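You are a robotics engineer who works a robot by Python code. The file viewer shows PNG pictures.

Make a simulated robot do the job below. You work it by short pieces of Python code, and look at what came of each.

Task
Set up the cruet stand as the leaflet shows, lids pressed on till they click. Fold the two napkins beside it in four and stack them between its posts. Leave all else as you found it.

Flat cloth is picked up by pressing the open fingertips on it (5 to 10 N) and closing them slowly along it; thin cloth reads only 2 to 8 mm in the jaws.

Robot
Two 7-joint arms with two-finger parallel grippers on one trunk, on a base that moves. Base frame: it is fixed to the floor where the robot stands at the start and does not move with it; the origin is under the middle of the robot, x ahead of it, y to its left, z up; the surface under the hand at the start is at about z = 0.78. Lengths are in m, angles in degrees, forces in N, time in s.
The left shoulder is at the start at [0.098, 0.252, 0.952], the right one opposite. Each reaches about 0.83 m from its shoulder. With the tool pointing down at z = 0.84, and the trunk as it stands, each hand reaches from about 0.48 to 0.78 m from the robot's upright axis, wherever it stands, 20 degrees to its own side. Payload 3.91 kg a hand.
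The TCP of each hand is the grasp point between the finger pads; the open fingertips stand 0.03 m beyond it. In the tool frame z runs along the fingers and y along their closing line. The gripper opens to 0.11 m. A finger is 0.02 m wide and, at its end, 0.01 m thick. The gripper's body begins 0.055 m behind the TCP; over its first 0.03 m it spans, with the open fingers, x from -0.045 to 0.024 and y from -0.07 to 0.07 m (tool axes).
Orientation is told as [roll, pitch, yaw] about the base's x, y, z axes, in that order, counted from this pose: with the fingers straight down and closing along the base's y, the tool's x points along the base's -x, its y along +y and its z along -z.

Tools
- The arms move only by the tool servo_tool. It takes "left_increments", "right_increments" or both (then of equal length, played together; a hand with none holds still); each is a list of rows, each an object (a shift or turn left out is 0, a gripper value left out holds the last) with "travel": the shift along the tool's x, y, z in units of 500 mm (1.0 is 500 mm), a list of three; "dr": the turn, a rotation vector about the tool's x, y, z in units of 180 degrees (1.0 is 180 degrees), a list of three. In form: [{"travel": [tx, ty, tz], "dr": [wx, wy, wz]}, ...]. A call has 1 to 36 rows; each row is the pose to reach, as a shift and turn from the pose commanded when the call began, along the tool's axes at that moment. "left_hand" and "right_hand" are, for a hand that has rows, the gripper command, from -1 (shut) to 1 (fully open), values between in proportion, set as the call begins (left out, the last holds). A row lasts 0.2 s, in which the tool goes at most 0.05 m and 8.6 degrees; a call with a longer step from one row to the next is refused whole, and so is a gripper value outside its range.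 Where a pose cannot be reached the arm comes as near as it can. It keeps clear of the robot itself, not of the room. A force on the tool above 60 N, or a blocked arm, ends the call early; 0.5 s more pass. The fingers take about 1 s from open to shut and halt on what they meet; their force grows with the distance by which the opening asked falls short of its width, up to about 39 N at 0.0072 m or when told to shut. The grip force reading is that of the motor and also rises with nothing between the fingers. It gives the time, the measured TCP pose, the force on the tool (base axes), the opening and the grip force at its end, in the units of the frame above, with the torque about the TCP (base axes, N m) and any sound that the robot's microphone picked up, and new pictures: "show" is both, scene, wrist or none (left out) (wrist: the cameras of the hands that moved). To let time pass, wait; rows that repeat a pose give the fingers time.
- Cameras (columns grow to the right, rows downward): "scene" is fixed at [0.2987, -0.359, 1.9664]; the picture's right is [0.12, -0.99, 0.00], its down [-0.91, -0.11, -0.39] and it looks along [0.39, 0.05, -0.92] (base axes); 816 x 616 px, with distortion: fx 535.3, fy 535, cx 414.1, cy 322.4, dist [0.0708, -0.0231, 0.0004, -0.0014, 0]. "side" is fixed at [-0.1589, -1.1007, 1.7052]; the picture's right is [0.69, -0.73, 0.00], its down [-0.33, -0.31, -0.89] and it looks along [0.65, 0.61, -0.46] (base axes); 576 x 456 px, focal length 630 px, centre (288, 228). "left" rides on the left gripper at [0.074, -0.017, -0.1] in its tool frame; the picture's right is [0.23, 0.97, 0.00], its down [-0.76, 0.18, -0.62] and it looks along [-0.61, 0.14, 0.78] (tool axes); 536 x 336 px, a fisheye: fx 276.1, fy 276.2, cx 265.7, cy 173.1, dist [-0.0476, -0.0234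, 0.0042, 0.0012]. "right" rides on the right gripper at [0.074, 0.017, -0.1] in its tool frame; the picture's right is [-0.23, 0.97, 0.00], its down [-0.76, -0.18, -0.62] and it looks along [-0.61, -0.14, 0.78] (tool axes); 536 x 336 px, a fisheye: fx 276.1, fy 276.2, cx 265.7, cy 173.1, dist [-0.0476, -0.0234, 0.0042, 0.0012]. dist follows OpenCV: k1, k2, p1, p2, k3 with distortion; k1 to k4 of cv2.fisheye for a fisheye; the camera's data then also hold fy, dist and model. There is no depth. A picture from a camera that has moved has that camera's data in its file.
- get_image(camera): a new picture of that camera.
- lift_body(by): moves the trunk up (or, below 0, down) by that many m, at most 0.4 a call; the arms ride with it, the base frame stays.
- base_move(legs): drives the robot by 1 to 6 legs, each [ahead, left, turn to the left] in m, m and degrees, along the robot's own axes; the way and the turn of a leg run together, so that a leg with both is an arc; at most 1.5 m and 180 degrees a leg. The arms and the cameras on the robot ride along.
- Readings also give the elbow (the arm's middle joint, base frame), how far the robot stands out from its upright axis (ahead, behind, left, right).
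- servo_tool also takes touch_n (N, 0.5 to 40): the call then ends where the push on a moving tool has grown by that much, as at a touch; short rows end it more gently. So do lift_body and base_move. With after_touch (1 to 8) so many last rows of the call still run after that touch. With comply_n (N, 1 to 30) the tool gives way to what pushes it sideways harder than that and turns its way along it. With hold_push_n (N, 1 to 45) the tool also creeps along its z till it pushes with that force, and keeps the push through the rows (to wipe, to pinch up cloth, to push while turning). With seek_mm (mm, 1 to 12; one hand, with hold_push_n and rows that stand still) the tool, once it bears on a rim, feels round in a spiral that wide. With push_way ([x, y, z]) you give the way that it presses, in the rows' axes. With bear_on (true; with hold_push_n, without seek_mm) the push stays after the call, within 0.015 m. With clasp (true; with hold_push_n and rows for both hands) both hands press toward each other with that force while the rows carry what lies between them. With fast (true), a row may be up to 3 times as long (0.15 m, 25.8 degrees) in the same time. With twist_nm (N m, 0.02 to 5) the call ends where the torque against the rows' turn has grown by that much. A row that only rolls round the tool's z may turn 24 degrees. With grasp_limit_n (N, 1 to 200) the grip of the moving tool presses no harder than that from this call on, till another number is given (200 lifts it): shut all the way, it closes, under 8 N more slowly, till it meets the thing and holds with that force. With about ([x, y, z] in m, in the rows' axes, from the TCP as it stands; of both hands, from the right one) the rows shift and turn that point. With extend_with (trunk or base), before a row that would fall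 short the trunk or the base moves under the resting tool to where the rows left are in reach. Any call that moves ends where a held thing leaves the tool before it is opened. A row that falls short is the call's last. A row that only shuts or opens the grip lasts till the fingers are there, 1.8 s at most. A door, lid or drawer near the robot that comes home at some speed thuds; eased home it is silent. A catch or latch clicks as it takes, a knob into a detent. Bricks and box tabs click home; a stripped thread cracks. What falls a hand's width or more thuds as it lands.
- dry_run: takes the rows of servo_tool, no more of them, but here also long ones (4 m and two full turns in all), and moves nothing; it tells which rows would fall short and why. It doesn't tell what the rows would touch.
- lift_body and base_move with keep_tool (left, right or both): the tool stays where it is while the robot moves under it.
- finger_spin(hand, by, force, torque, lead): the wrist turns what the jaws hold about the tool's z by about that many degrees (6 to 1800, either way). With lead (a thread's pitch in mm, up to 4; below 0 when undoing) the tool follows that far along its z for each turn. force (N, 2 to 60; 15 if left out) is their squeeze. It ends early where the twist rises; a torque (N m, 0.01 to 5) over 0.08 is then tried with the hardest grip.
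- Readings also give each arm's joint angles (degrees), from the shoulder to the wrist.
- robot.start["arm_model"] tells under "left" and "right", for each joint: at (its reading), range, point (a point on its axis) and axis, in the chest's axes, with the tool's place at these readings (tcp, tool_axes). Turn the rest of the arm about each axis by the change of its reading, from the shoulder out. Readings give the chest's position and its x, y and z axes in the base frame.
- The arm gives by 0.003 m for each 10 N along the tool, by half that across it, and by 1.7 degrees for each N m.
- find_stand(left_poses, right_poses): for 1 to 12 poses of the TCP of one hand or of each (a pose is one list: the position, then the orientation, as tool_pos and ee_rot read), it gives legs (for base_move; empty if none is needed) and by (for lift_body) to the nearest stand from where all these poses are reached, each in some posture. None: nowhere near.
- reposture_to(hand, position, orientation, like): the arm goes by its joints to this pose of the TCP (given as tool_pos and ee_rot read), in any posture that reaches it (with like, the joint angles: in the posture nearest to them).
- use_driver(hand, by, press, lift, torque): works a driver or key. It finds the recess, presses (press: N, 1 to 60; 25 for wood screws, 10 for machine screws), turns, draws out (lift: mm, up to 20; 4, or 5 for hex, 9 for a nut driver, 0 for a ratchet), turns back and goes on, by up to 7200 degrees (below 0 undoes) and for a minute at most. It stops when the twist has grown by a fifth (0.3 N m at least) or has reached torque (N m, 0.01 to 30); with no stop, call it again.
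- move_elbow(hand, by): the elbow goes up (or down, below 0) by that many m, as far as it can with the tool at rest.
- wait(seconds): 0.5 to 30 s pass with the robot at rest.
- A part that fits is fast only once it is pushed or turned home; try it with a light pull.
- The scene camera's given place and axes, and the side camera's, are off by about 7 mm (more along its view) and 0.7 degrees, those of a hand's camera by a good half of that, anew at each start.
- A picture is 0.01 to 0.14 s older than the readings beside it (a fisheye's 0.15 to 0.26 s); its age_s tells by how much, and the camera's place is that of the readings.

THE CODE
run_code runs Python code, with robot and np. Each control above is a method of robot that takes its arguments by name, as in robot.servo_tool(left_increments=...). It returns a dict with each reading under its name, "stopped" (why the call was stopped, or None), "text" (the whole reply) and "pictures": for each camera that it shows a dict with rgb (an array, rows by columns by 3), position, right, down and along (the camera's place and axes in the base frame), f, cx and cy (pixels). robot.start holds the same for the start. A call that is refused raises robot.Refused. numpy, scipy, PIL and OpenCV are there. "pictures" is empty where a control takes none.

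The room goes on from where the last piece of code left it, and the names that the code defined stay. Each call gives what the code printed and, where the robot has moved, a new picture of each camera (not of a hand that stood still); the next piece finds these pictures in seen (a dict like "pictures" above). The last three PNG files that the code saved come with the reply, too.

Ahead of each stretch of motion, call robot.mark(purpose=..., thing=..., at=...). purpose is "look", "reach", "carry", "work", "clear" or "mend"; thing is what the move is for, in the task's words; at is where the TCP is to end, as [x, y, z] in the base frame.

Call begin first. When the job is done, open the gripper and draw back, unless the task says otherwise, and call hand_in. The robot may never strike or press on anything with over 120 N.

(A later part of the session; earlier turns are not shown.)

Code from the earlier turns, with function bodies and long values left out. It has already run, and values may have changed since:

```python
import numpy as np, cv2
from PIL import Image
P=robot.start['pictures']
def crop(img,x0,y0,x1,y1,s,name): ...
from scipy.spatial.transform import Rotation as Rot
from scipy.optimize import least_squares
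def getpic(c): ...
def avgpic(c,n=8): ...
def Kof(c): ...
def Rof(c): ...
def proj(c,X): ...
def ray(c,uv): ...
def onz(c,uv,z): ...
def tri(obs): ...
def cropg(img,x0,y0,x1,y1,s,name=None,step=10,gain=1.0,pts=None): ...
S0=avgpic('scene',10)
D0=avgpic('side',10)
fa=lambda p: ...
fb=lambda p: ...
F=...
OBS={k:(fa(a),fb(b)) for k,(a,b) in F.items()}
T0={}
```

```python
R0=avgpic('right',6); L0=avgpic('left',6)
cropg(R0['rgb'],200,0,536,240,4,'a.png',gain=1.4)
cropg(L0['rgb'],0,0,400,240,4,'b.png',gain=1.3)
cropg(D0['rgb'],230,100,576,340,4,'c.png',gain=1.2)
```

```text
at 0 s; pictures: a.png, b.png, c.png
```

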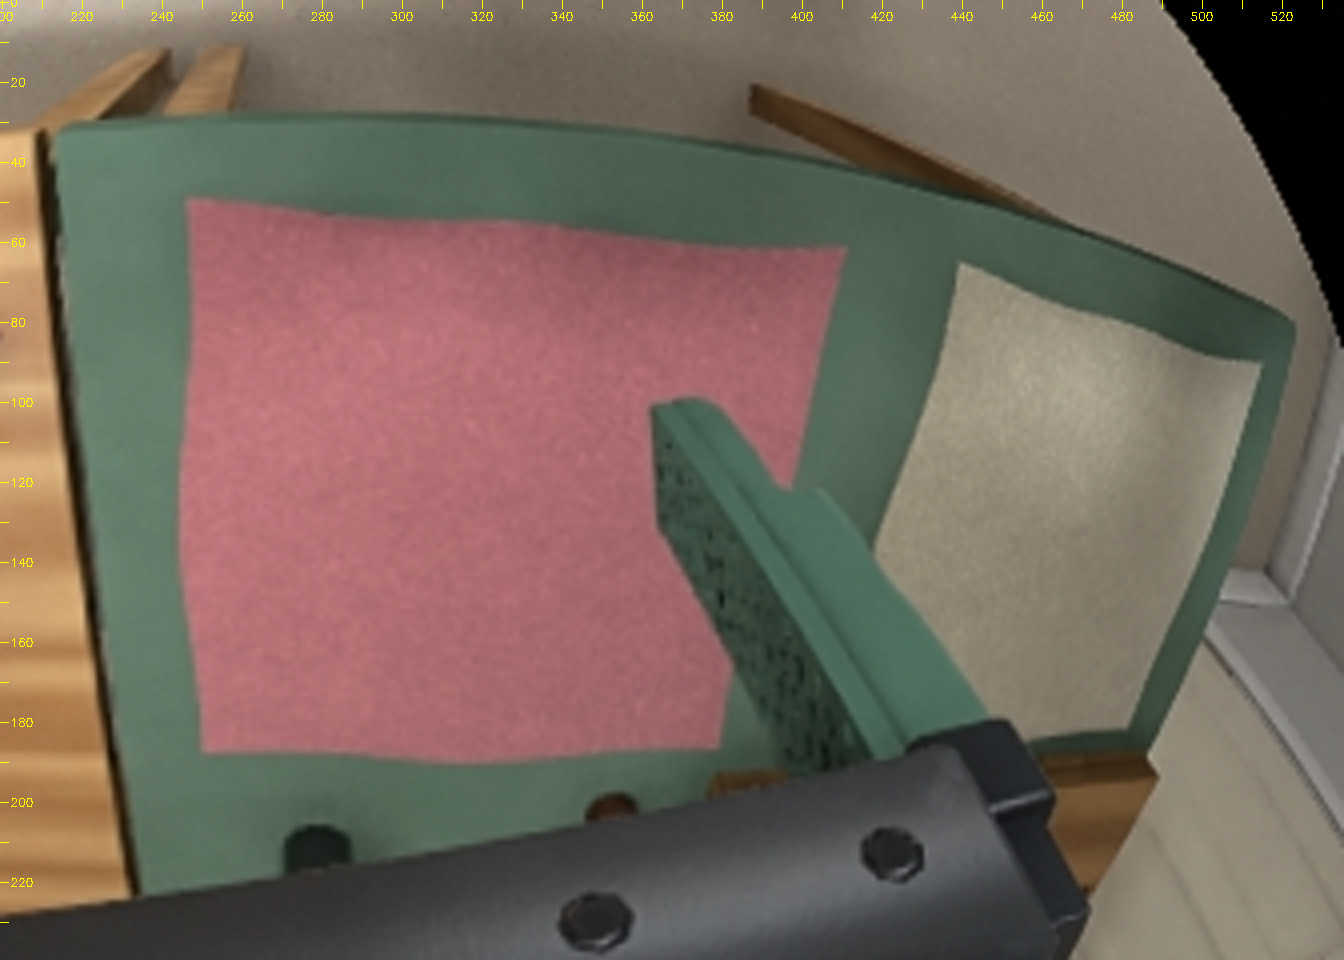

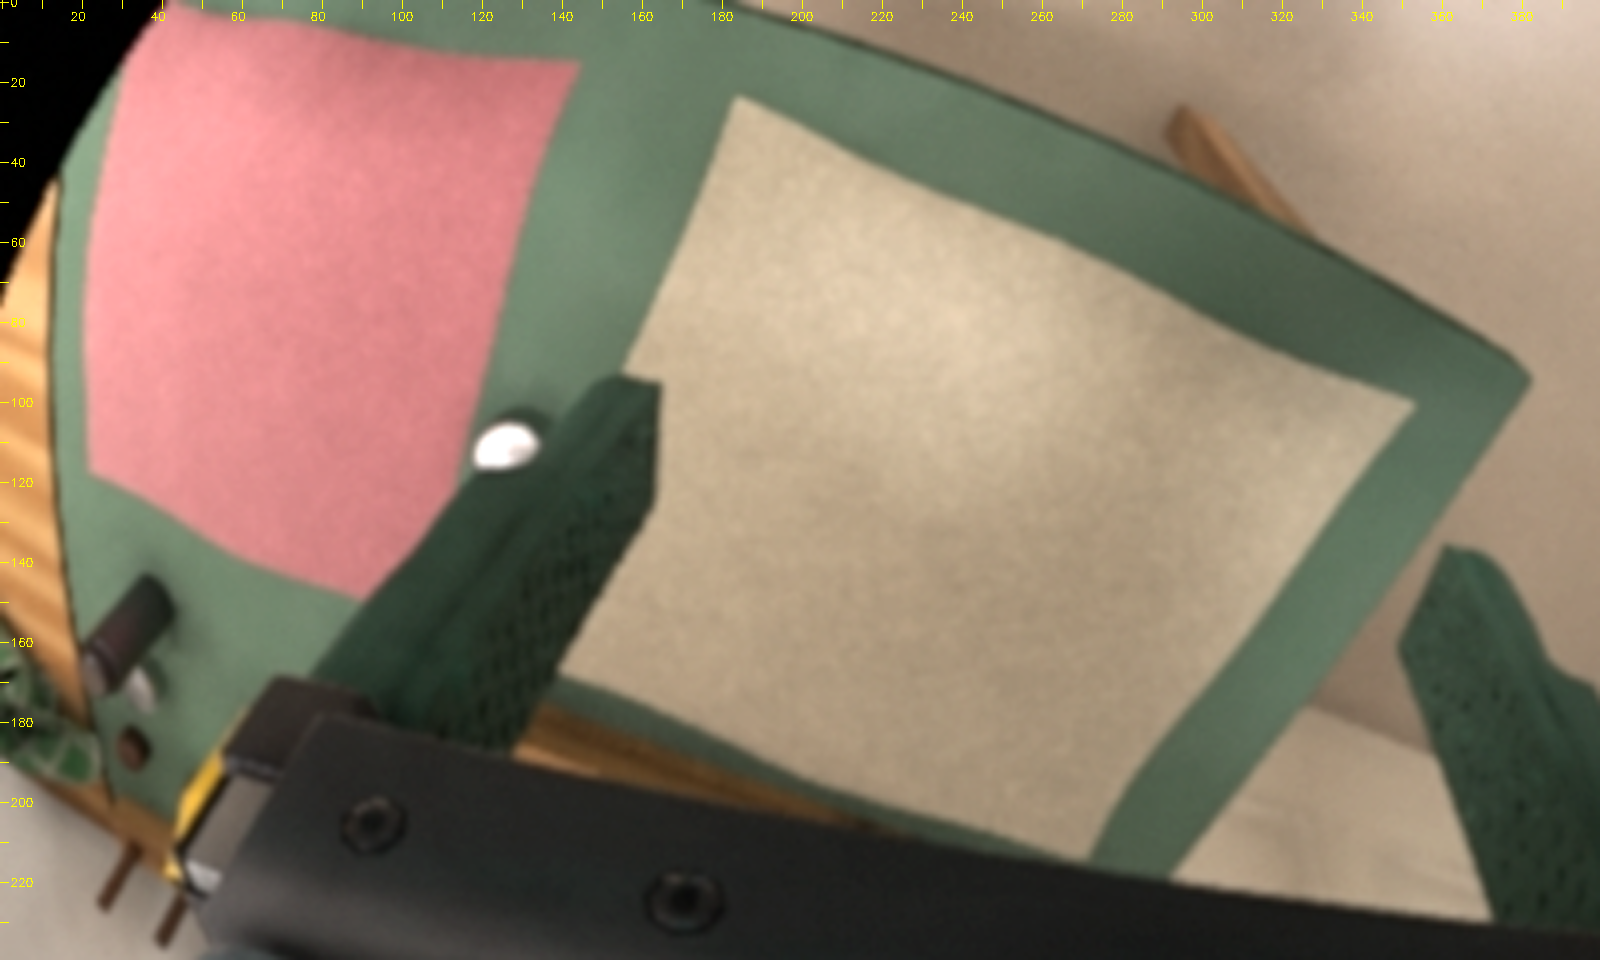

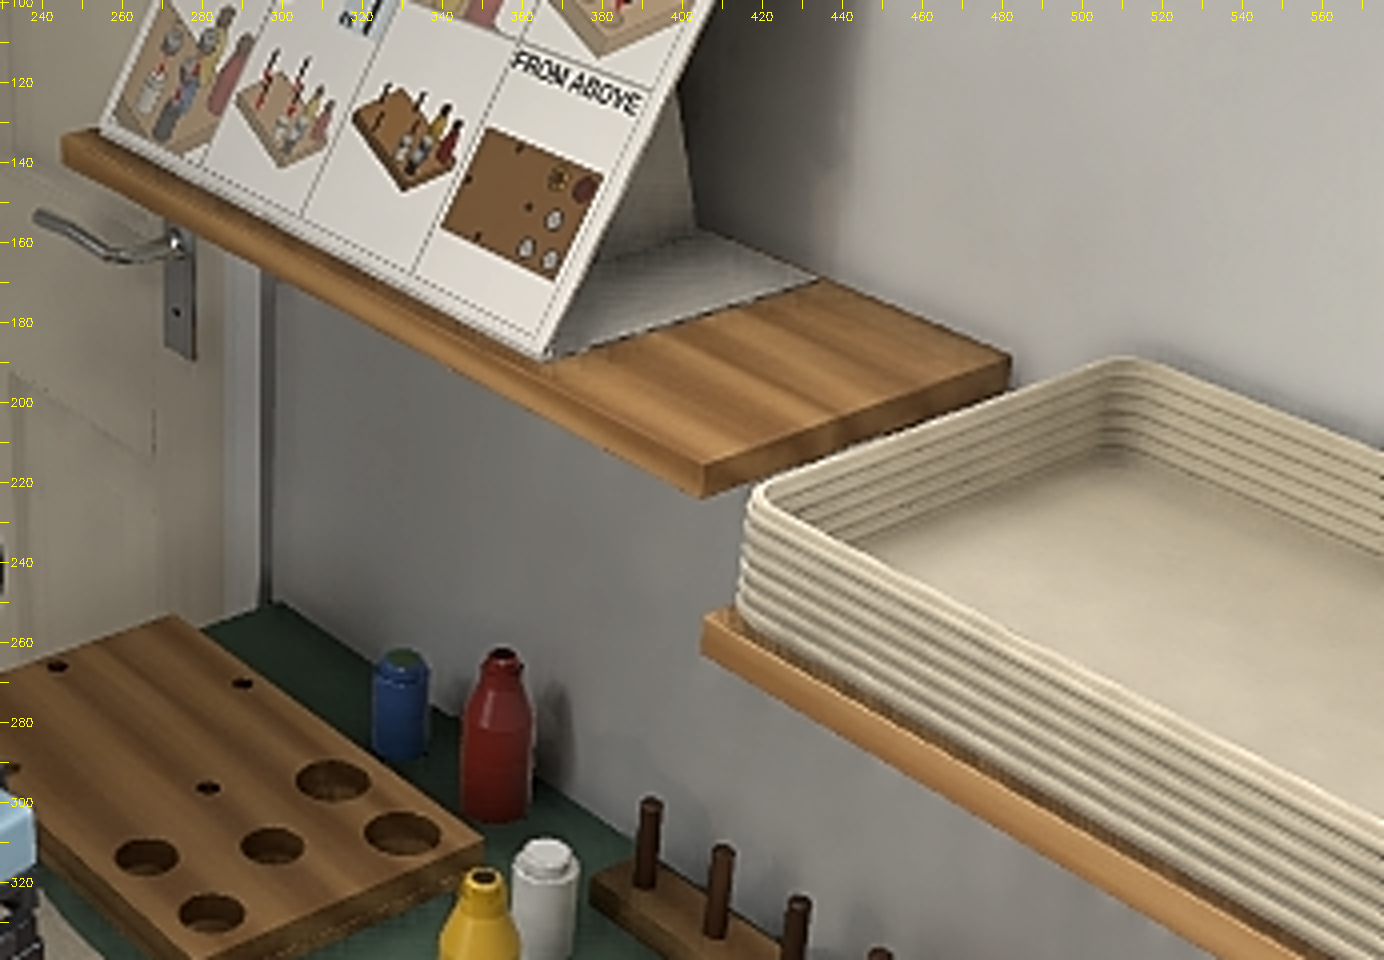

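```python
def fc(x0,y0,s): return lambda p:(x0+p[0]/s-.5,y0+p[1]/s-.5)
sa=fc(200,230,5); sc=fc(330,360,6); db=fc(100,240,5); dc=fc(230,100,4); ra=fc(200,0,4); lb=fc(0,0,4); s1=fc(240,0,4)
O={k:[('S',a),('D',b)] for k,(a,b) in OBS.items()}
O['pink']+= [('R',ra((719,748)))]
O['hB']=[('S',sa((661,186))),('D',db((953,155)))]
O['hL']=[('S',sa((409,290))),('D',db((722,133)))]
O['hF']=[('S',sa((512,515))),('D',db((661,260)))]
O['cBL']=[('S',sa((468,98))),('D',db((866,67)))]
O['cFL']=[('S',sa((286,479))),('R',ra((1158,775)))]
O['bBL']=[('S',sa((333,549))),('R',ra((1128,728)))]
O['bBR']=[('S',sa((851,722))),('D',db((791,509)))]
O['bFR']=[('S',sa((620,1284))),('D',db((270,713))),('R',ra((959,262))),('L',lb((737,93)))]
O['bFL']=[('R',ra((1262,363))),('L',lb((1418,404)))]
O['pFL']=[('S',sa((756,1324))),('D',db((340,791))),('R',ra((848,247))),('L',lb((582,62)))]
O['pBR']=[('S',sc((1049,352))),('D',db((1220,913))),('R',ra((202,752))),('L',lb((89,472)))]
O['lidC']=[('S',sa((841,950))),('L',lb((506,446)))]
O['leafBR']=[('S',fa((897,178))),('D',dc((545,358)))]
O['shFRb']=[('S',fa((1315,380))),('D',dc((704,498)))]
O['shFL']=[('S',s1((20,738))),('D',dc((61,135)))]
O['shBR']=[('S',(587,175.5)),('D',dc((1012,355)))]
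O['traysh']=[('S',(586.5,331)),('D',dc((703,652)))]
CAM={'S':S0,'D':D0,'R':R0,'L':L0}
def adj(c,p):
    c=dict(c); Rm=Rot.from_rotvec(p[3:]).as_matrix()
    c['position']=c['position']+p[:3]
    for k in('right','down','along'): c[k]=Rm@c[k]
    return c
keys=list(O); X0=np.array([tri([(CAM[c],uv) for c,uv in O[k]])[0] for k in keys])
flat=['pink','bBL','bBR','bFR','bFL','pFL','pBR']; top=['wY','wR','wB','wW','wK','hR','hB','hL','hF','cBR','cFR','cBL','cFL']
ptop=['p1','p2','p3','p4']
cn=['S','D','R','L']
def res(x):
    r=[]; C={c:adj(CAM[c],x[6*i:6*i+6]) for i,c in enumerate(cn)}
    for i,c in enumerate(cn):
        s=1 if c in'SD' else .6
        r+=list(x[6*i:6*i+3]/(.005*s))+list(x[6*i+3:6*i+6]/np.radians(.5*s))
    X=x[27:].reshape(-1,3)
    for k,Xk in zip(keys,X):
        w=0.4 if k not in('shFL','shBR','traysh','shFRb','tblBR','rackFR','lidC') else 2
        for c,uv in O[k]: r+=list((proj(C[c],Xk)[0]-uv)/w)
        if k in flat: r.append((Xk[2]-x[24])/.0007)
        if k in top: r.append((Xk[2]-x[25])/.0003)
        if k in ptop: r.append((Xk[2]-x[26])/.0003)
    return np.array(r)
sol=least_squares(res,np.r_[np.zeros(24),.78,.81,.855,X0.ravel()],x_scale=1e-3)
x=sol.x; print(sol.cost, x[24:27])
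for i,c in enumerate(cn): print(c,x[6*i:6*i+3],np.degrees(x[6*i+3:6*i+6]))
CADJ={c:x[6*i:6*i+6] for i,c in enumerate(cn)}
C={c:adj(CAM[c],CADJ[c]) for c in cn}
T={k:v for k,v in zip(keys,x[27:].reshape(-1,3))}
for k in keys: print(k,T[k],[np.round(proj(C[c],T[k])[0]-uv,1) for c,uv in O[k]])
print('pFR',onz(C['R'],ra((187,199)),x[24]))
for n,p in(('tblFL',(1296,321)),('tblFR',(55,128))): print(n,onz(C['R'],ra(p),x[24]))
```

```text
15.323300742252183 [0.7755 0.8061 0.8532]
S [ 0.0046  0.0003 -0.0037] [-0.5107 -0.5363 -0.4456]
D [-0.0002 -0.0036 -0.0022] [-0.0662  0.0024 -0.1159]
R [-0.0001 -0.0006  0.0024] [ 0.0086 -0.4291  0.3685]
L [-0.0015  0.0017 -0.0003] [ 0.1256  0.1253 -0.3544]
wY [ 0.8776 -0.2188  0.8061] [array([-0.1, -0. ]), array([0. , 0.1])]
wR [ 0.8623 -0.2893  0.8061] [array([0., 0.]), array([-0., -0.])]
wB [ 0.7968 -0.2401  0.8061] [array([-0.1,  0.1]), array([0.1, 0. ])]
wW [ 0.735  -0.1913  0.8061] [array([-0.1,  0. ]), array([0.1, 0.1])]
wK [ 0.7209 -0.2607  0.8061] [array([ 0. , -0.1]), array([-0.1,  0.1])]
hR [ 0.8166 -0.166   0.8061] [array([0.1, 0. ]), array([-0. , -0.1])]
cBR [ 0.8931 -0.3294  0.8061] [array([ 0. , -0.2]), array([-0.1,  0.3])]
cFR [ 0.6809 -0.2868  0.8061] [array([ 0. , -0.3]), array([-0.2,  0.3])]
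Y [ 0.7655 -0.4251  0.8899] [array([ 0., -0.]), array([-0.,  0.])]
R [ 0.9646 -0.2837  0.8896] [array([ 0., -0.]), array([-0.,  0.])]
B [ 0.9782 -0.1929  0.8432] [array([-0.1,  0.1]), array([ 0.1, -0.1])]
W [ 0.8636 -0.3978  0.8434] [array([-0. ,  0.1]), array([ 0.1, -0. ])]
K [ 0.6864 -0.4976  0.8432] [array([-0.1,  0.1]), array([ 0.2, -0.1])]
cap1 [ 0.6979 -0.3419  0.7915] [array([ 0. , -0.1]), array([-0.1,  0. ])]
cap2 [ 0.8091 -0.5663  0.7901] [array([ 0.1, -0.1]), array([-0.1,  0. ])]
lidA [ 0.8378 -0.5023  0.7907] [array([-0.2,  0.2]), array([ 0.2, -0.1])]
lidB [ 0.7439 -0.5271  0.7922] [array([ 0.1, -0.1]), array([-0.1,  0. ])]
p1 [ 0.9359 -0.421   0.8532] [array([-0.1,  0. ]), array([0.1, 0.1])]
p2 [ 0.9238 -0.4802  0.8532] [array([-0.2,  0. ]), array([0.1, 0.1])]
p3 [ 0.9113 -0.539   0.8531] [array([0.2, 0. ]), array([-0.1, -0.2])]
p4 [ 0.8994 -0.5977  0.8532] [array([ 0.1, -0.1]), array([-0.1,  0. ])]
pink [ 0.6645 -0.2838  0.7758] [array([-0.1, -0. ]), array([0.2, 0.2]), array([ 0.1, -0.1])]
rackFR [ 0.8752 -0.6163  0.7898] [array([-0.1,  0.1]), array([ 0.1, -0. ])]
tblBR [ 0.9378 -0.6463  0.772 ] [array([ 0., -0.]), array([-0.,  0.])]
hB [ 0.9253 -0.0943  0.8061] [array([0.1, 0. ]), array([-0.1, -0.1])]
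hL [0.8543 0.0151 0.8061] [array([ 0.2, -0.1]), array([-0.2, -0.1])]
hF [ 0.7447 -0.0564  0.8061] [array([-0. ,  0.1]), array([ 0.1, -0. ])]
cBL [0.9625 0.0089 0.8061] [array([0.1, 0. ]), array([-0.1, -0.2])]
cFL [0.75   0.0503 0.8061] [array([0. , 0.1]), array([0.2, 0.2])]
bBL [0.7296 0.0312 0.7756] [array([ 0., -0.]), array([-0. , -0.1])]
bBR [ 0.6732 -0.2243  0.7752] [array([0.2, 0.1]), array([-0.1, -0.4])]
bFR [ 0.4163 -0.1647  0.776 ] [array([-0.1,  0.2]), array([0.2, 0.2]), array([-0. , -0.3]), array([0.1, 0.3])]
bFL [0.4737 0.091  0.7755] [array([-0.1,  0.1]), array([ 0. , -0.1])]
pFL [ 0.4079 -0.224   0.7754] [array([-0.1, -0.3]), array([-0.1, -0.2]), array([-0.2, -0.1]), array([-0.1, -0.1])]
pBR [ 0.6071 -0.5386  0.7753] [array([0., 0.]), array([-0., -0.]), array([0.1, 0.2]), array([-0.2, -0.3])]
lidC [ 0.5606 -0.2396  0.7861] [array([1. , 2.3]), array([0.8, 1.7])]
leafBR [ 0.7778 -0.4353  1.1999] [array([ 0. , -0.1]), array([-0.1,  0. ])]
shFRb [ 0.741  -0.5554  1.1778] [array([ 0.1, -0.1]), array([-0.1,  0.1])]
shFL [ 0.8568 -0.0062  1.1957] [array([-0.3,  0.4]), array([ 0.6, -0.2])]
shBR [ 0.9501 -0.5968  1.1953] [array([-0.1,  0.1]), array([ 0.1, -0.1])]
traysh [ 0.6712 -0.6073  1.1482] [array([-0.9,  1. ]), array([ 1.2, -0.6])]
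pFR [ 0.3524 -0.4785  0.7755]
tblFL [0.4457 0.1292 0.7755]
tblFR [ 0.313  -0.517   0.7755]
at 0 s; pictures: none, as the robot has not moved
```

```python
cropg(S0['rgb'],0,380,420,616,3,'a.png',gain=2)
cropg(D0['rgb'],0,110,260,456,4,'b.png',gain=1.6)
TH=np.radians(-11.6); U=np.array([np.cos(TH),np.sin(TH),0]); V=np.array([-np.sin(TH),np.cos(TH),0]); Z=np.array([0,0,1.])
uv=lambda X:np.array([X@U,X@V,X[2]])
for k in keys: print(k,uv(T[k]))
for n,c,p in (('legL floor R',C['R'],ra((752,100))),('legL floor L',C['L'],lb((1175,118))),('legR floor',C['R'],ra((228,48))),('legR2',C['R'],ra((155,52)))): print(n,uv(onz(c,p,0)))
def pose(p,pitch=0,yaw=-11.6): return [float(a) for a in p]+[0,pitch,yaw]
for pit in (0,-20,-30,-45):
    r=robot.find_stand(right_poses=[pose(T['R']-[0,0,.03],pit),pose(T['p1'],pit),pose(T['p4'],pit),pose(T['Y'],pit)])
    print(pit,r)
```

```text
wY [ 0.9037 -0.0379  0.8061]
wR [ 0.9029 -0.11    0.8061]
wB [ 0.8288 -0.075   0.8061]
wW [ 0.7585 -0.0396  0.8061]
wK [ 0.7586 -0.1104  0.8061]
hR [0.8333 0.0016 0.8061]
cBR [ 0.9411 -0.1431  0.8061]
cFR [ 0.7246 -0.1441  0.8061]
Y [ 0.8354 -0.2624  0.8899]
R [ 1.0019 -0.0839  0.8896]
B [0.997  0.0078 0.8432]
W [ 0.926  -0.216   0.8434]
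K [ 0.7725 -0.3494  0.8432]
cap1 [ 0.7524 -0.1946  0.7915]
cap2 [ 0.9065 -0.3921  0.7901]
lidA [ 0.9217 -0.3236  0.7907]
lidB [ 0.8347 -0.3668  0.7922]
p1 [ 1.0015 -0.2242  0.8532]
p2 [ 1.0015 -0.2847  0.8532]
p3 [ 1.0011 -0.3448  0.8531]
p4 [ 1.0012 -0.4046  0.8532]
pink [ 0.708  -0.1443  0.7758]
rackFR [ 0.9812 -0.4277  0.7898]
tblBR [ 1.0486 -0.4446  0.772 ]
hB [0.9254 0.0937 0.8061]
hL [0.8338 0.1865 0.8061]
hF [0.7409 0.0945 0.8061]
cBL [0.941  0.2022 0.8061]
cFL [0.7245 0.2001 0.8061]
bBL [0.7084 0.1773 0.7756]
bBR [ 0.7046 -0.0844  0.7752]
bFR [ 0.4409 -0.0776  0.776 ]
bFL [0.4457 0.1844 0.7755]
pFL [ 0.4446 -0.1375  0.7754]
pBR [ 0.703  -0.4055  0.7753]
lidC [ 0.5973 -0.122   0.7861]
leafBR [ 0.8494 -0.27    1.1999]
shFRb [ 0.8375 -0.395   1.1778]
shFL [0.8405 0.1662 1.1957]
shBR [ 1.0507 -0.3936  1.1953]
traysh [ 0.7796 -0.46    1.1482]
legL floor R [0.4605 0.17   0.    ]
legL floor L [0.4607 0.173  0.    ]
legR floor [ 0.4437 -0.4053  0.    ]
legR2 [ 0.4442 -0.4801  0.    ]
0 {'stopped': None, 'text': 'legs: [[0.225, -0.15, 0.0], [0.0, 0.0, 30.0]]\nby: 0.1', 'legs': [[0.225, -0.15, 0.0], [0.0, 0.0, 30.0]], 'by': 0.1, 'pictures': {}}
-20 {'stopped': None, 'text': 'legs: [[0.225, -0.15, 0.0], [0.0, 0.0, 30.0]]\nby: 0.1', 'legs': [[0.225, -0.15, 0.0], [0.0, 0.0, 30.0]], 'by': 0.1, 'pictures': {}}
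-30 {'stopped': None, 'text': 'legs: [[0.225, -0.15, 0.0], [0.0, 0.0, 15.0]]\nby: 0.1', 'legs': [[0.225, -0.15, 0.0], [0.0, 0.0, 15.0]], 'by': 0.1, 'pictures': {}}
-45 {'stopped': None, 'text': 'legs: [[0.225, -0.15, 0.0]]\nby: 0.0', 'legs': [[0.225, -0.15, 0.0]], 'by': 0.0, 'pictures': {}}
at 0 s; pictures: scene, side, a.png, b.png
```

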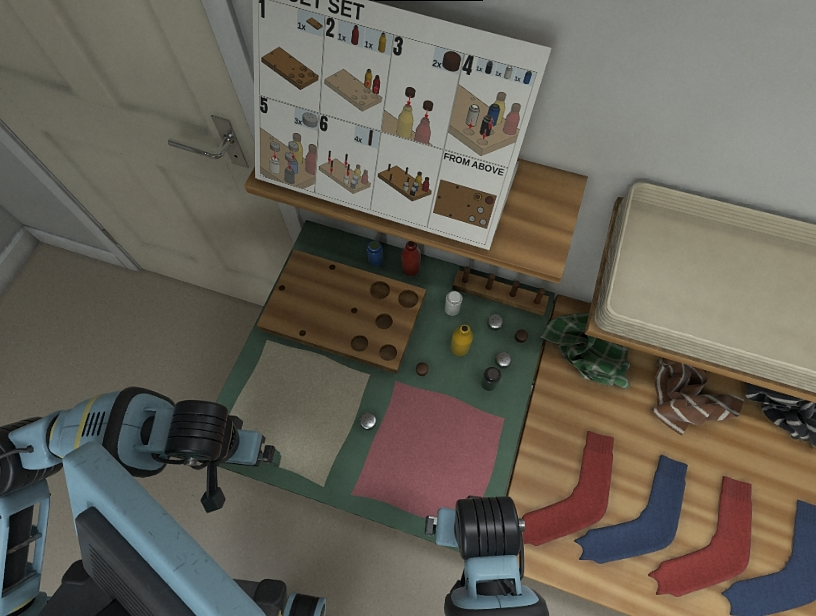

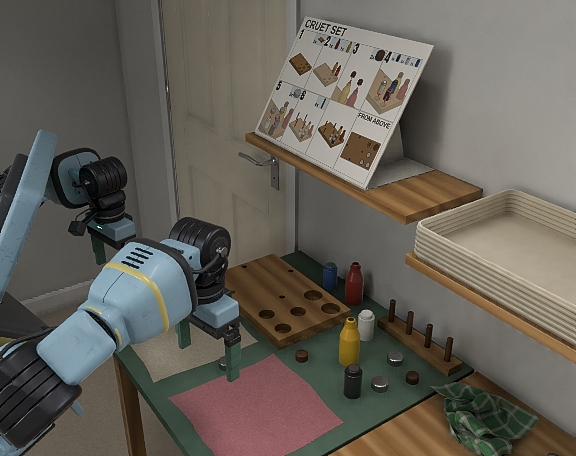

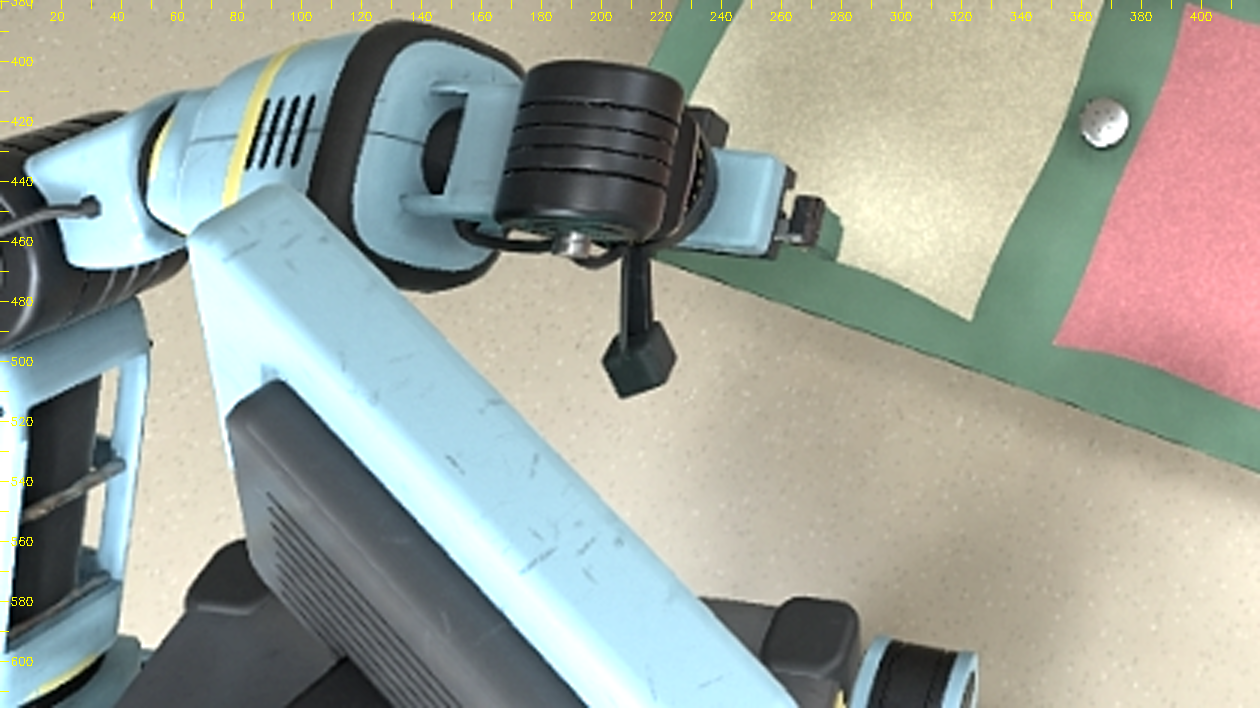

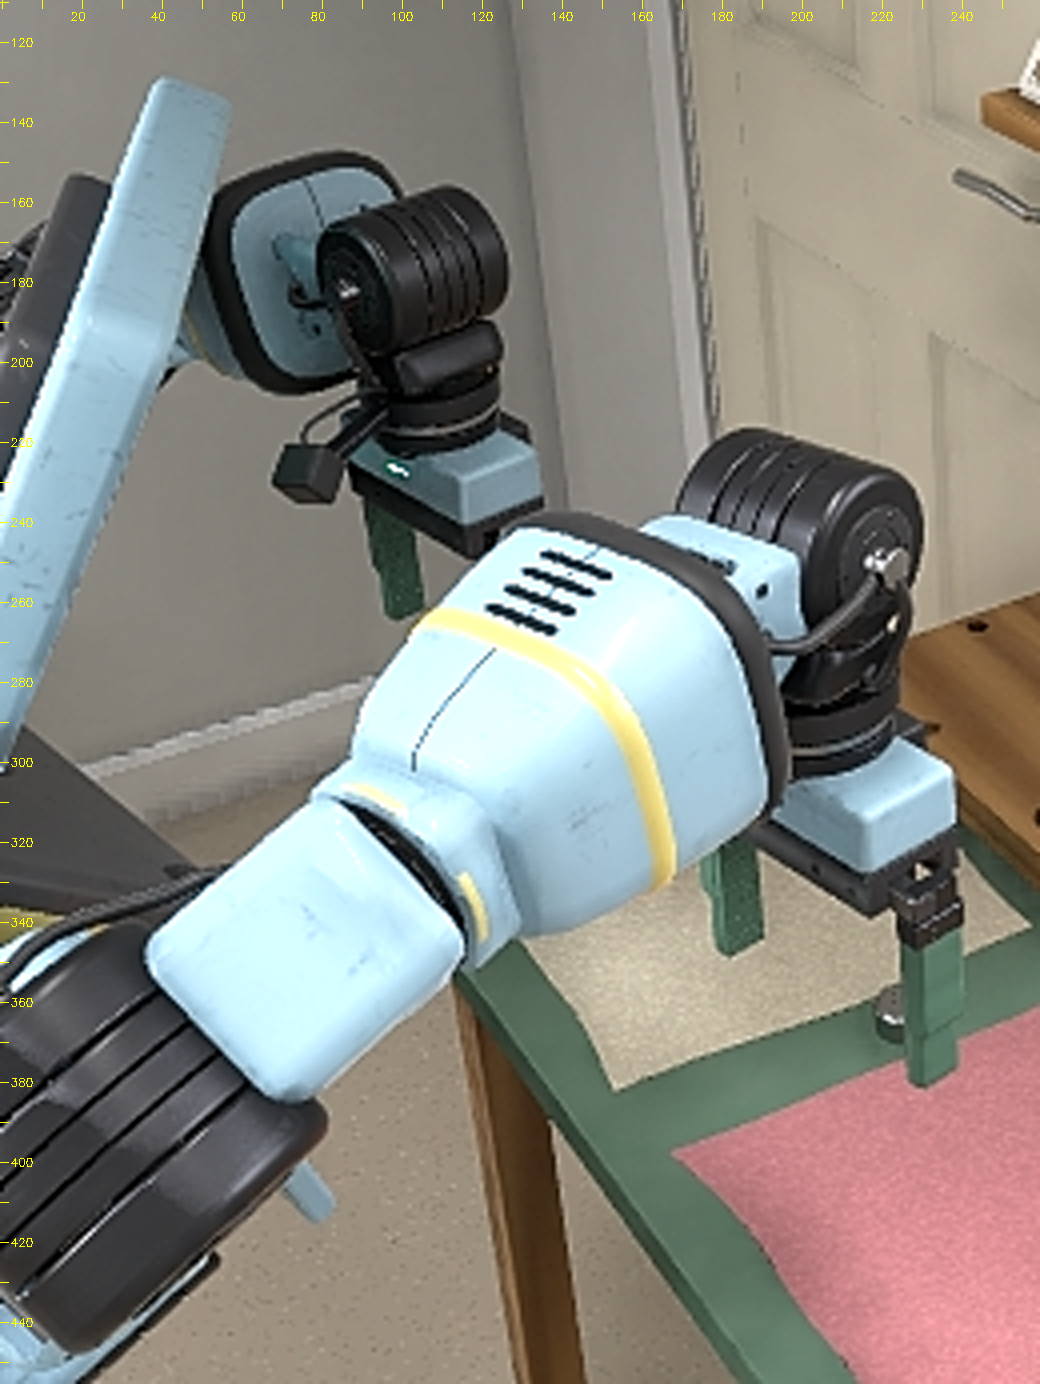

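```python
R_DOWN=np.array([[-1,0,0],[0,1,0],[0,0,-1.]])  # columns: tool x,y,z in base
def eul2R(e): return Rot.from_euler('xyz',e,degrees=True).as_matrix()@R_DOWN
def R2eul(R): return Rot.from_matrix(R@R_DOWN.T).as_euler('xyz',degrees=True)
def ori(tilt=0,yaw=0,roll=0): return eul2R([roll,-tilt,yaw+np.degrees(TH)])   # tilt>0: fingers point forward (to the wall); yaw relative to table
def W(u,v,z): return u*U+v*V+z*Z
print(ori(30,11.6))
st=robot.start
def rows_from(p0,R0,poses):
    out=[]
    for p,R in poses:
        out.append({'travel':[float(a) for a in R0.T@(p-p0)/.5],'dr':[float(a) for a in Rot.from_matrix(R0.T@R).as_rotvec()/np.pi]})
    return out
def emu(stand,p,R):
    # pose (p,R) as seen if the robot stood at stand=(u,v,heading rel table), mapped on the present stand
    b=W(stand[0],stand[1],0); Rz=Rot.from_euler('z',np.degrees(TH)+stand[2],degrees=True).as_matrix()
    return Rz.T@(p-b),Rz.T@R
p0=np.array(st['right_tool_pos']); Rr0=eul2R(st['right_ee_rot'])
tg=[(W(.835,-.262,.87),ori(25)),(W(.904,-.038,.88),ori(25)),(W(1.002,-.084,.87),ori(25)),(W(.997,.008,.83),ori(25)),(W(1.0,-.405,.86),ori(25)),(W(.834,.187,.87),ori(25)),(W(.925,.094,.87),ori(25)),(W(.752,-.195,.81),ori(25)),(W(.597,-.122,.81),ori(25))]
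r=robot.dry_run(right_increments=rows_from(p0,Rr0,[emu((.25,0,0),*t) for t in tg]))
print(r)
```

```text
[[-0.866  0.     0.5  ]
 [ 0.     1.     0.   ]
 [-0.5    0.    -0.866]]
{'stopped': None, 'text': 'right hand would fall short: row 2, 3, 4, 5, 6, 7, 8, 9 (row 2: joint 2 at its end (1 is at the shoulder); short by 0.112 m and 0.0 degrees; the last pose is in reach with the trunk moved by 0.15 m; with extend_with the robot looks for a place from which the rows are in reach)', 'right hand would fall short': 'row 2, 3, 4, 5, 6, 7, 8, 9 (row 2: joint 2 at its end (1 is at the shoulder); short by 0.112 m and 0.0 degrees; the last pose is in reach with the trunk moved by 0.15 m; with extend_with the robot looks for a place from which the rows are in reach)', 'pictures': {}}
at 0 s; pictures: scene, side
```

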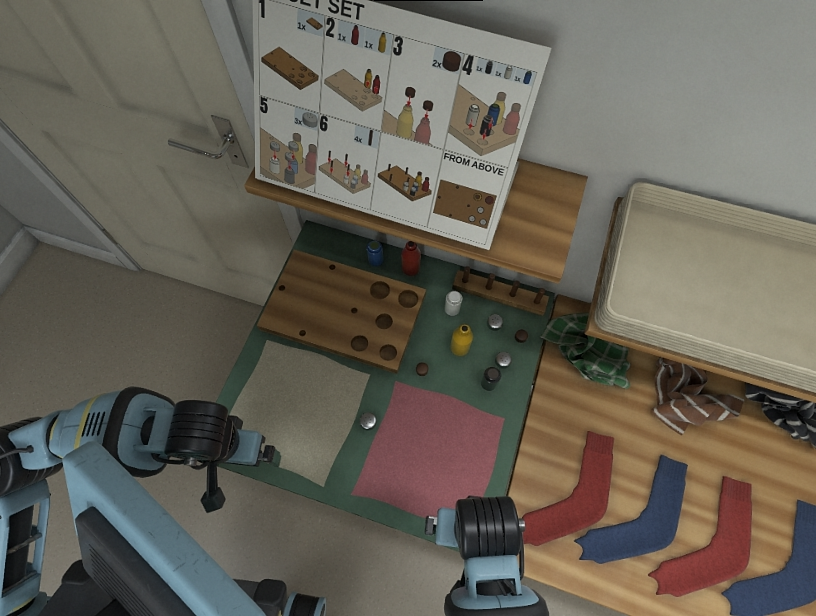

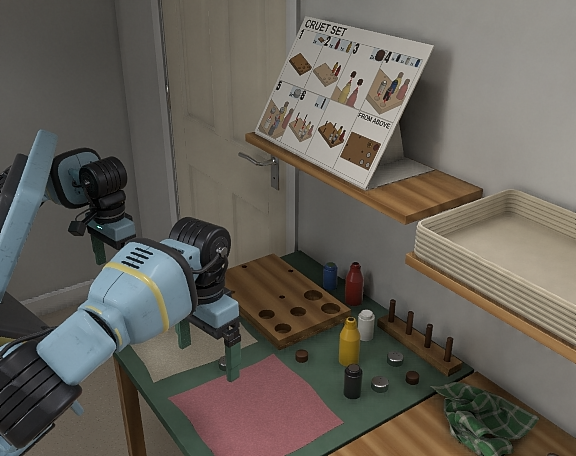

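```python
AM=robot.start['arm_model']
def _rot(ax,a):
    K=np.array([[0,-ax[2],ax[1]],[ax[2],0,-ax[0]],[-ax[1],ax[0],0]]); return np.eye(3)+np.sin(a)*K+(1-np.cos(a))*K@K
AMN={h:dict(at=np.array(AM[h]['at']),pt=np.array(AM[h]['point']),ax=np.array(AM[h]['axis'])/np.linalg.norm(AM[h]['axis'],axis=1,keepdims=True),tcp=np.array(AM[h]['tcp']),ta=np.array(AM[h]['tool_axes']),rg=np.array(AM[h]['range'])) for h in AM}
def fk(h,q,chest):
    m=AMN[h]; cp,cR=chest; R=cR.copy(); t=cp.copy(); pts=[]; axs=[]
    for i in range(7):
        pts.append(R@m['pt'][i]+t); axs.append(R@m['ax'][i])
        Ri=_rot(m['ax'][i],np.radians(q[i]-m['at'][i])); t=t+R@(m['pt'][i]-Ri@m['pt'][i]); R=R@Ri
    return R@m['tcp']+t,R@m['ta'].T,np.array(pts),np.array(axs)
def chest_of(r): return np.array(r['chest position']),np.array(r['chest axes']).T
ch0=chest_of(st)
for h in('left','right'):
    p,R,pts,axs=fk(h,st[h+'_joint angles'],ch0); print(p,R2eul(R),'\n',pts,'\n',axs)
    p,R,pts,axs=fk(h,np.zeros(7),(np.zeros(3),np.eye(3))); print('zero',p,'\n',R,'\n',np.hstack([pts,axs]))
```

```text
[ 0.431  -0.0542  1.0357] [-0.1231 -0.092   0.4145] 
 [[ 0.0983  0.1818  0.9524]
 [ 0.0983  0.2518  0.9524]
 [ 0.1843  0.2554  1.0029]
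 [ 0.3827  0.2347  1.1268]
 [ 0.4156  0.1465  1.168 ]
 [ 0.4307 -0.0538  1.2257]
 [ 0.4308 -0.0539  1.1708]] 
 [[ 0.     -1.      0.    ]
 [-0.5071  0.      0.8618]
 [-0.8613 -0.0367 -0.5068]
 [ 0.5028 -0.2043 -0.8399]
 [-0.0719  0.9584 -0.2762]
 [ 0.9971  0.0753  0.0014]
 [-0.0016  0.0022  1.    ]]
zero [ 0.0199  0.2519 -0.83  ] 
 [[-1.0001  0.0001  0.    ]
 [ 0.0001  1.     -0.0001]
 [-0.     -0.     -1.    ]] 
 [[ 0.02    0.182   0.      0.     -1.      0.    ]
 [ 0.02    0.252   0.      1.      0.     -0.    ]
 [ 0.0199  0.252  -0.0998  0.     -0.0001  1.    ]
 [ 0.0499  0.252  -0.3328 -0.0001 -1.     -0.    ]
 [ 0.0199  0.252  -0.4311  0.     -0.      1.    ]
 [ 0.02    0.252  -0.64   -0.     -1.      0.    ]
 [ 0.02    0.2519 -0.695  -0.      0.0001  1.    ]]
[ 0.3464 -0.45    1.0654] [ 0.1363  0.1904 -0.1511] 
 [[ 0.0983 -0.1822  0.9524]
 [ 0.0983 -0.2522  0.9524]
 [ 0.0747 -0.322   1.0199]
 [ 0.0479 -0.4845  1.1872]
 [ 0.1439 -0.4874  1.2241]
 [ 0.347  -0.4504  1.2554]
 [ 0.3469 -0.4502  1.2004]] 
 [[ 0.     -1.      0.    ]
 [-0.9439  0.     -0.3301]
 [-0.2362 -0.6984  0.6756]
 [-0.2322  0.7158  0.6586]
 [ 0.9726  0.1773  0.1502]
 [ 0.1798 -0.9837 -0.003 ]
 [-0.0033  0.0024 -1.    ]]
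zero [ 0.0201 -0.2521 -0.83  ] 
 [[-1.      0.0002  0.    ]
 [ 0.0002  1.     -0.0001]
 [-0.0001 -0.0001 -1.    ]] 
 [[ 0.02   -0.182   0.      0.     -1.      0.    ]
 [ 0.02   -0.252   0.     -1.      0.      0.0001]
 [ 0.02   -0.252  -0.0999 -0.0001 -0.0001 -1.    ]
 [ 0.05   -0.2521 -0.3328 -0.0001 -1.      0.0001]
 [ 0.02   -0.252  -0.4311  0.     -0.     -1.    ]
 [ 0.02   -0.2521 -0.64   -0.0001 -1.      0.0001]
 [ 0.02   -0.2521 -0.6951  0.     -0.0001 -1.    ]]
at 0 s; pictures: none, as the robot has not moved
```

```python
def ik(h,p,R,q0,chest,w=1e-3,it=60):
    m=AMN[h]; q=np.array(q0,float); lo,hi=m['rg'][:,0]+1,m['rg'][:,1]-1
    for _ in range(it):
        pp,RR,pts,axs=fk(h,q,chest)
        e=np.r_[p-pp,.2*Rot.from_matrix(R@RR.T).as_rotvec()]
        if np.linalg.norm(e)<1e-4: break
        J=np.vstack([np.cross(axs,pp-pts).T,.2*axs.T])
        act=np.ones(7,bool)
        for _2 in range(3):
            Ja=J*act; dq=np.degrees(Ja.T@np.linalg.solve(Ja@Ja.T+w*w*np.eye(6)+1e-2*(e@e)*np.eye(6),e))
            bad=((q<=lo)&(dq<0))|((q>=hi)&(dq>0))
            if not bad.any(): break
            act&=~bad
        dq*=min(1,20/max(1e-9,np.abs(dq).max())); q=np.clip(q+dq,lo,hi)
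    return q,np.linalg.norm(e)
def chest_at(stand,ch=ch0):
    Rz=Rot.from_euler('z',np.degrees(TH)+stand[2],degrees=True).as_matrix(); return W(stand[0],stand[1],0)+Rz@ch[0],Rz@ch[1]
rng=np.random.default_rng(0)
def sols(h,p,R,chest,n=12):
    out=[]; m=AMN[h]
    for i in range(n):
        q0=np.array([rng.uniform(90,165),rng.uniform(-10,60),rng.uniform(-140,140),rng.uniform(30,100),rng.uniform(-150,150),rng.uniform(-90,90),rng.uniform(-90,90)])
        q,e=ik(h,p,R,q0,chest)
        if e<5e-4: out.append(q)
    return out
for stand in((.25,0.05,0),):
  for t in tg:
    ss=sols('right',*t,chest_at(stand),14); print(uv(t[0]),len(ss))
    for q in sorted(ss,key=lambda q:q[2]): print('    ',q.round(0),uv(fk('right',q,chest_at(stand))[2][3]).round(3))
```

```text
[ 0.835 -0.262  0.87 ] 5
     [ 169.   55. -126.  109.  -89.   65. -129.] [ 0.521 -0.46   1.077]
     [118.  57. -61. 109.  72. -95.  47.] [ 0.552 -0.466  0.931]
     [ 114.   55.  -55.  109. -110.   98. -134.] [ 0.556 -0.461  0.916]
     [ 103.   49.  -40.  109.   63. -106.   42.] [ 0.568 -0.442  0.876]
     [ 102.   48.  -38.  109.   62. -107.   41.] [ 0.569 -0.439  0.87 ]
[ 0.904 -0.038  0.88 ] 4
     [ 165.   13. -128.   85.  107.  -57.   62.] [ 0.622 -0.257  1.136]
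     [ 141.   22.  -91.   85. -101.   84. -116.] [ 0.661 -0.298  1.021]
     [ 119.   16.  -59.   85. -125.  104. -125.] [ 0.673 -0.271  0.917]
     [ 111.   10.  -45.   85.   41. -113.   47.] [ 0.671 -0.239  0.874]
[ 1.002 -0.084  0.87 ] 9
     [ 156.    8. -134.   56.  -60.   57. -142.] [ 0.652 -0.227  1.089]
     [ 156.    8. -134.   56.  -60.   57. -142.] [ 0.652 -0.227  1.089]
     [ 156.    8. -134.   56.  -60.   57. -142.] [ 0.652 -0.227  1.089]
     [ 144.   15. -104.   57.   91.  -71.   43.] [ 0.668 -0.259  1.033]
     [124.  12. -62.  56.  55. -91.  37.] [ 0.679 -0.248  0.945]
     [120.  10. -51.  57.  46. -95.  33.] [ 0.68  -0.236  0.925]
     [ 110.  -14.    2.   56.  -11. -103.    6.] [ 0.664 -0.123  0.877]
     [ 110.  -20.   14.   56.  -24. -101.   -0.] [ 0.657 -0.096  0.883]
     [ 111.  -22.   18.   57.  -28. -100.   -2.] [ 0.655 -0.088  0.886]
[0.997 0.008 0.83 ] 12
     [ 154.   -8. -145.   49.  133.  -52.   41.] [ 0.655 -0.142  1.07 ]
     [ 150.   -4. -134.   49.  -60.   57. -136.] [ 0.663 -0.158  1.057]
     [ 150.   -4. -133.   49.  -61.   57. -135.] [ 0.663 -0.159  1.056]
     [ 150.   -3. -133.   49.  119.  -57.   45.] [ 0.663 -0.16   1.055]
     [ 149.   -3. -130.   49.  115.  -58.   46.] [ 0.665 -0.164  1.051]
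     [ 148.   -2. -126.   49.  -69.   60. -134.] [ 0.667 -0.168  1.046]
     [ 145.    0. -119.   49.  104.  -63.   47.] [ 0.671 -0.176  1.035]
     [ 141.    2. -108.   49.   93.  -68.   48.] [ 0.676 -0.185  1.016]
     [122.   0. -62.  49.  49. -87.  41.] [ 0.681 -0.177  0.929]
     [108. -21.  -2.  49. -13. -96.  16.] [ 0.65  -0.081  0.875]
     [108. -22.  -1.  49. -14. -96.  15.] [ 0.649 -0.079  0.875]
     [108. -22.  -0.  49. -15. -96.  15.] [ 0.649 -0.078  0.875]
[ 1.    -0.405  0.86 ] 12
     [ 142.   41. -104.   47.   99.  -68.    5.] [ 0.612 -0.4    1.009]
     [133.  42. -81.  47.  82. -76.   5.] [ 0.616 -0.401  0.978]
     [118.  35. -40.  47.  51. -89.  -1.] [ 0.631 -0.378  0.925]
     [ 113.   26.  -12.   47. -154.   96.  170.] [ 0.648 -0.341  0.901]
     [113.  25. -11.  47.  25. -96. -10.] [ 0.648 -0.34   0.9  ]
     [113.  25.  -9.  47.  23. -96. -11.] [ 0.649 -0.337  0.899]
     [112.  20.   2.  47.  12. -98. -15.] [ 0.656 -0.319  0.896]
     [115.  11.  24.  47. -12. -98. -25.] [ 0.67  -0.279  0.902]
     [132.  -3.  79.  47. -68. -82. -44.] [ 0.681 -0.216  0.979]
     [134.  -3.  85.  47. 106.  80. 136.] [ 0.68  -0.215  0.99 ]
     [145.  -1. 113.  47.  80.  68. 135.] [ 0.67  -0.223  1.039]
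     [ 156.    7.  146.   47. -137.  -55.  -37.] [ 0.651 -0.262  1.082]
[0.834 0.187 0.87 ] 9
     [ 167.  -20. -127.   66.  -58.   59. -107.] [ 0.599 -0.066  1.127]
     [ 163.  -17. -121.   66.  -66.   64. -104.] [ 0.613 -0.078  1.114]
     [ 151.  -13. -104.   66.  -87.   77. -101.] [ 0.646 -0.101  1.066]
     [ 148.  -12.  -99.   66.  -92.   80. -101.] [ 0.651 -0.104  1.053]
     [ 142.  -11.  -91.   66. -101.   86. -102.] [ 0.66  -0.107  1.026]
     [ 124.  -15.  -66.   66.   50. -104.   70.] [ 0.662 -0.089  0.939]
     [ 112.  -22.  -49.   66.   26. -112.   58.] [ 0.642 -0.057  0.889]
     [ 112.  -22.  -49.   66.   26. -112.   58.] [ 0.642 -0.057  0.889]
     [ 112.  -22.  -49.   66.   26. -112.   58.] [ 0.642 -0.057  0.889]
[0.925 0.094 0.87 ] 10
     [ 148.   -3. -108.   60.   95.  -72.   63.] [ 0.662 -0.154  1.057]
     [ 146.   -3. -104.   60.  -89.   75. -117.] [ 0.665 -0.157  1.048]
     [142.  -2. -96.  60.  83. -79.  63.] [ 0.671 -0.161  1.028]
     [ 116.  -10.  -47.   60.   32. -104.   48.] [ 0.669 -0.12   0.906]
     [ 108.  -22.  -24.   60.    3. -108.   33.] [ 0.644 -0.068  0.873]
     [ 108.  -22.  -24.   60.    3. -108.   33.] [ 0.643 -0.067  0.873]
     [ 108.  -22.  -24.   60.    2. -108.   32.] [ 0.643 -0.067  0.872]
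     [ 108.  -22.  -24.   60.    2. -108.   32.] [ 0.643 -0.067  0.872]
     [ 108.  -22.  -24.   60.    2. -108.   32.] [ 0.643 -0.066  0.872]
     [ 108.  -22.  -24.   60.    2. -108.   32.] [ 0.643 -0.066  0.872]
[ 0.752 -0.195  0.81 ] 8
     [ 169.   52. -131.  130.   78.  -62.   78.] [ 0.53  -0.451  1.082]
     [ 130.   60.  -86.  130. -109.   86. -109.] [ 0.542 -0.474  0.959]
     [ 122.   59.  -77.  130. -111.   90. -111.] [ 0.544 -0.472  0.937]
     [ 103.   54.  -54.  130. -116.  101. -116.] [ 0.55  -0.457  0.875]
     [  98.   52.  -49.  130.   62. -104.   63.] [ 0.551 -0.451  0.858]
     [  88.   45.  -36.  130.   56. -113.   57.] [ 0.555 -0.423  0.81 ]
     [  88.   44.  -35.  130.   56. -114.   57.] [ 0.555 -0.422  0.808]
     [  88.   44.  -35.  130.   56. -114.   56.] [ 0.555 -0.421  0.807]
[ 0.597 -0.122  0.81 ] 0
at 0 s; pictures: none, as the robot has not moved
```

```python
def circ(c,r,n=60):
    a=np.linspace(0,2*np.pi,n,endpoint=False); return np.array(c)+r*np.stack([np.cos(a),np.sin(a),0*a],1)
ZT=0.7755
def prof_pts(c,prof): return np.vstack([circ([c[0],c[1],z],r,40) for r,z in prof])
pb=[(.0222,ZT+.001),(.0222,ZT+.07),(.0105,ZT+.096),(.0105,ZT+.112),(.006,ZT+.1145)]
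ps=[(.018,ZT+.001),(.018,ZT+.057),(.013,ZT+.0675)]
PT=[prof_pts(T['Y'],pb),prof_pts(T['R'],pb)]+[prof_pts(T[k],ps) for k in 'BWK']+[prof_pts(T[k],[(.0135,ZT),(.0135,ZT+.016)]) for k in('cap1','cap2')]+[prof_pts(T[k],[(.017,ZT),(.017,ZT+.015)]) for k in('lidA','lidB')]+[circ(T[k],.0243) for k in('wY','wR')]+[circ(T[k],.0203) for k in('wB','wW','wK')]+[circ(T['hR'],.0075,20)]+[prof_pts(T[k],[(.006,.853),(.006,.795)]) for k in ptop]
cropg(D0['rgb'],270,255,460,405,8,'a.png',gain=1.5,pts=[proj(C['D'],p) for p in PT])
stand=(.21,.04,11.6)
ch=(ch0[0]+[.214,0,0],ch0[1])
tg=dict(Y=(W(.835,-.262,.86),ori(25)),wY=(W(.89,-.038,.94),ori(20)),R=(W(1.0,-.084,.86),ori(30)),B=(W(.99,.008,.84),ori(25)),p4=(W(.995,-.405,.86),ori(25)),hL=(W(.83,.187,.87),ori(25,15)),hB=(W(.92,.094,.87),ori(25,15)),cap1=(W(.745,-.195,.81),ori(20)),lidC=(W(.597,-.122,.81),ori(0,20)))
for k,t in tg.items():
    ss=sols('right',*t,ch,16); ss=[q for q in ss if q[2]<0]; print(k,len(ss))
    ss=sorted(ss,key=lambda q:abs(fk('right',q,ch)[2][3][2]-1.0))
    for q in ss[:3]: print('    ',q.round(0),uv(fk('right',q,ch)[2][3]).round(3))
```

```text
Y 5
     [ 169.   72. -124.  111.   84.  -74.   49.] [ 0.523 -0.466  1.022]
     [  92.   64.  -28.  111. -115.  103. -139.] [ 0.557 -0.441  0.877]
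     [  84.   54.  -14.  111.   56. -113.   35.] [ 0.572 -0.41   0.832]
wY 8
     [ 135.   33.  -72.   83.   75. -103.   58.] [ 0.674 -0.279  0.998]
     [ 126.   29.  -55.   83. -117.  113. -126.] [ 0.683 -0.257  0.955]
     [ 147.   34.  -90.   83.  -93.   92. -120.] [ 0.66  -0.288  1.046]
R 7
     [135.  34. -88.  69.  71. -76.  48.] [ 0.674 -0.285  0.985]
     [ 145.   33. -108.   69.   84.  -67.   50.] [ 0.667 -0.28   1.03 ]
     [ 147.   32. -111.   69.   86.  -65.   50.] [ 0.666 -0.279  1.036]
B 7
     [ 137.   20.  -97.   58. -100.   75. -129.] [ 0.687 -0.205  1.   ]
     [ 141.   20. -104.   58.   86.  -72.   52.] [ 0.684 -0.203  1.015]
     [ 145.   18. -114.   58.   94.  -67.   52.] [ 0.68  -0.197  1.035]
p4 4
     [128.  56. -70.  50.  75. -80.   4.] [ 0.614 -0.397  0.961]
     [126.  55. -66.  50.  73. -81.   4.] [ 0.616 -0.395  0.956]
     [125.  55. -63.  50.  71. -82.   3.] [ 0.617 -0.394  0.952]
hL 5
     [138.   8. -88.  78.  75. -86.  67.] [ 0.682 -0.132  1.008]
     [ 142.    8.  -94.   78.  -99.   81. -112.] [ 0.678 -0.133  1.03 ]
     [ 112.   -3.  -49.   78.   37. -111.   50.] [ 0.666 -0.081  0.879]
hB 5
     [ 136.   18.  -86.   71. -104.   82. -130.] [ 0.688 -0.19   0.997]
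     [ 155.   13. -120.   71.  103.  -62.   50.] [ 0.663 -0.174  1.085]
     [ 112.    5.  -40.   71. -145.  106. -146.] [ 0.678 -0.131  0.879]
cap1 11
     [ 164.   72. -123.  130.   80.  -77.   69.] [ 0.53  -0.463  1.014]
     [142.  74. -98. 130.  78. -84.  68.] [ 0.534 -0.467  0.977]
     [ 169.   71. -129.  130.  -99.   75. -110.] [ 0.529 -0.461  1.025]
lidC 0
at 0 s; pictures: a.png
```

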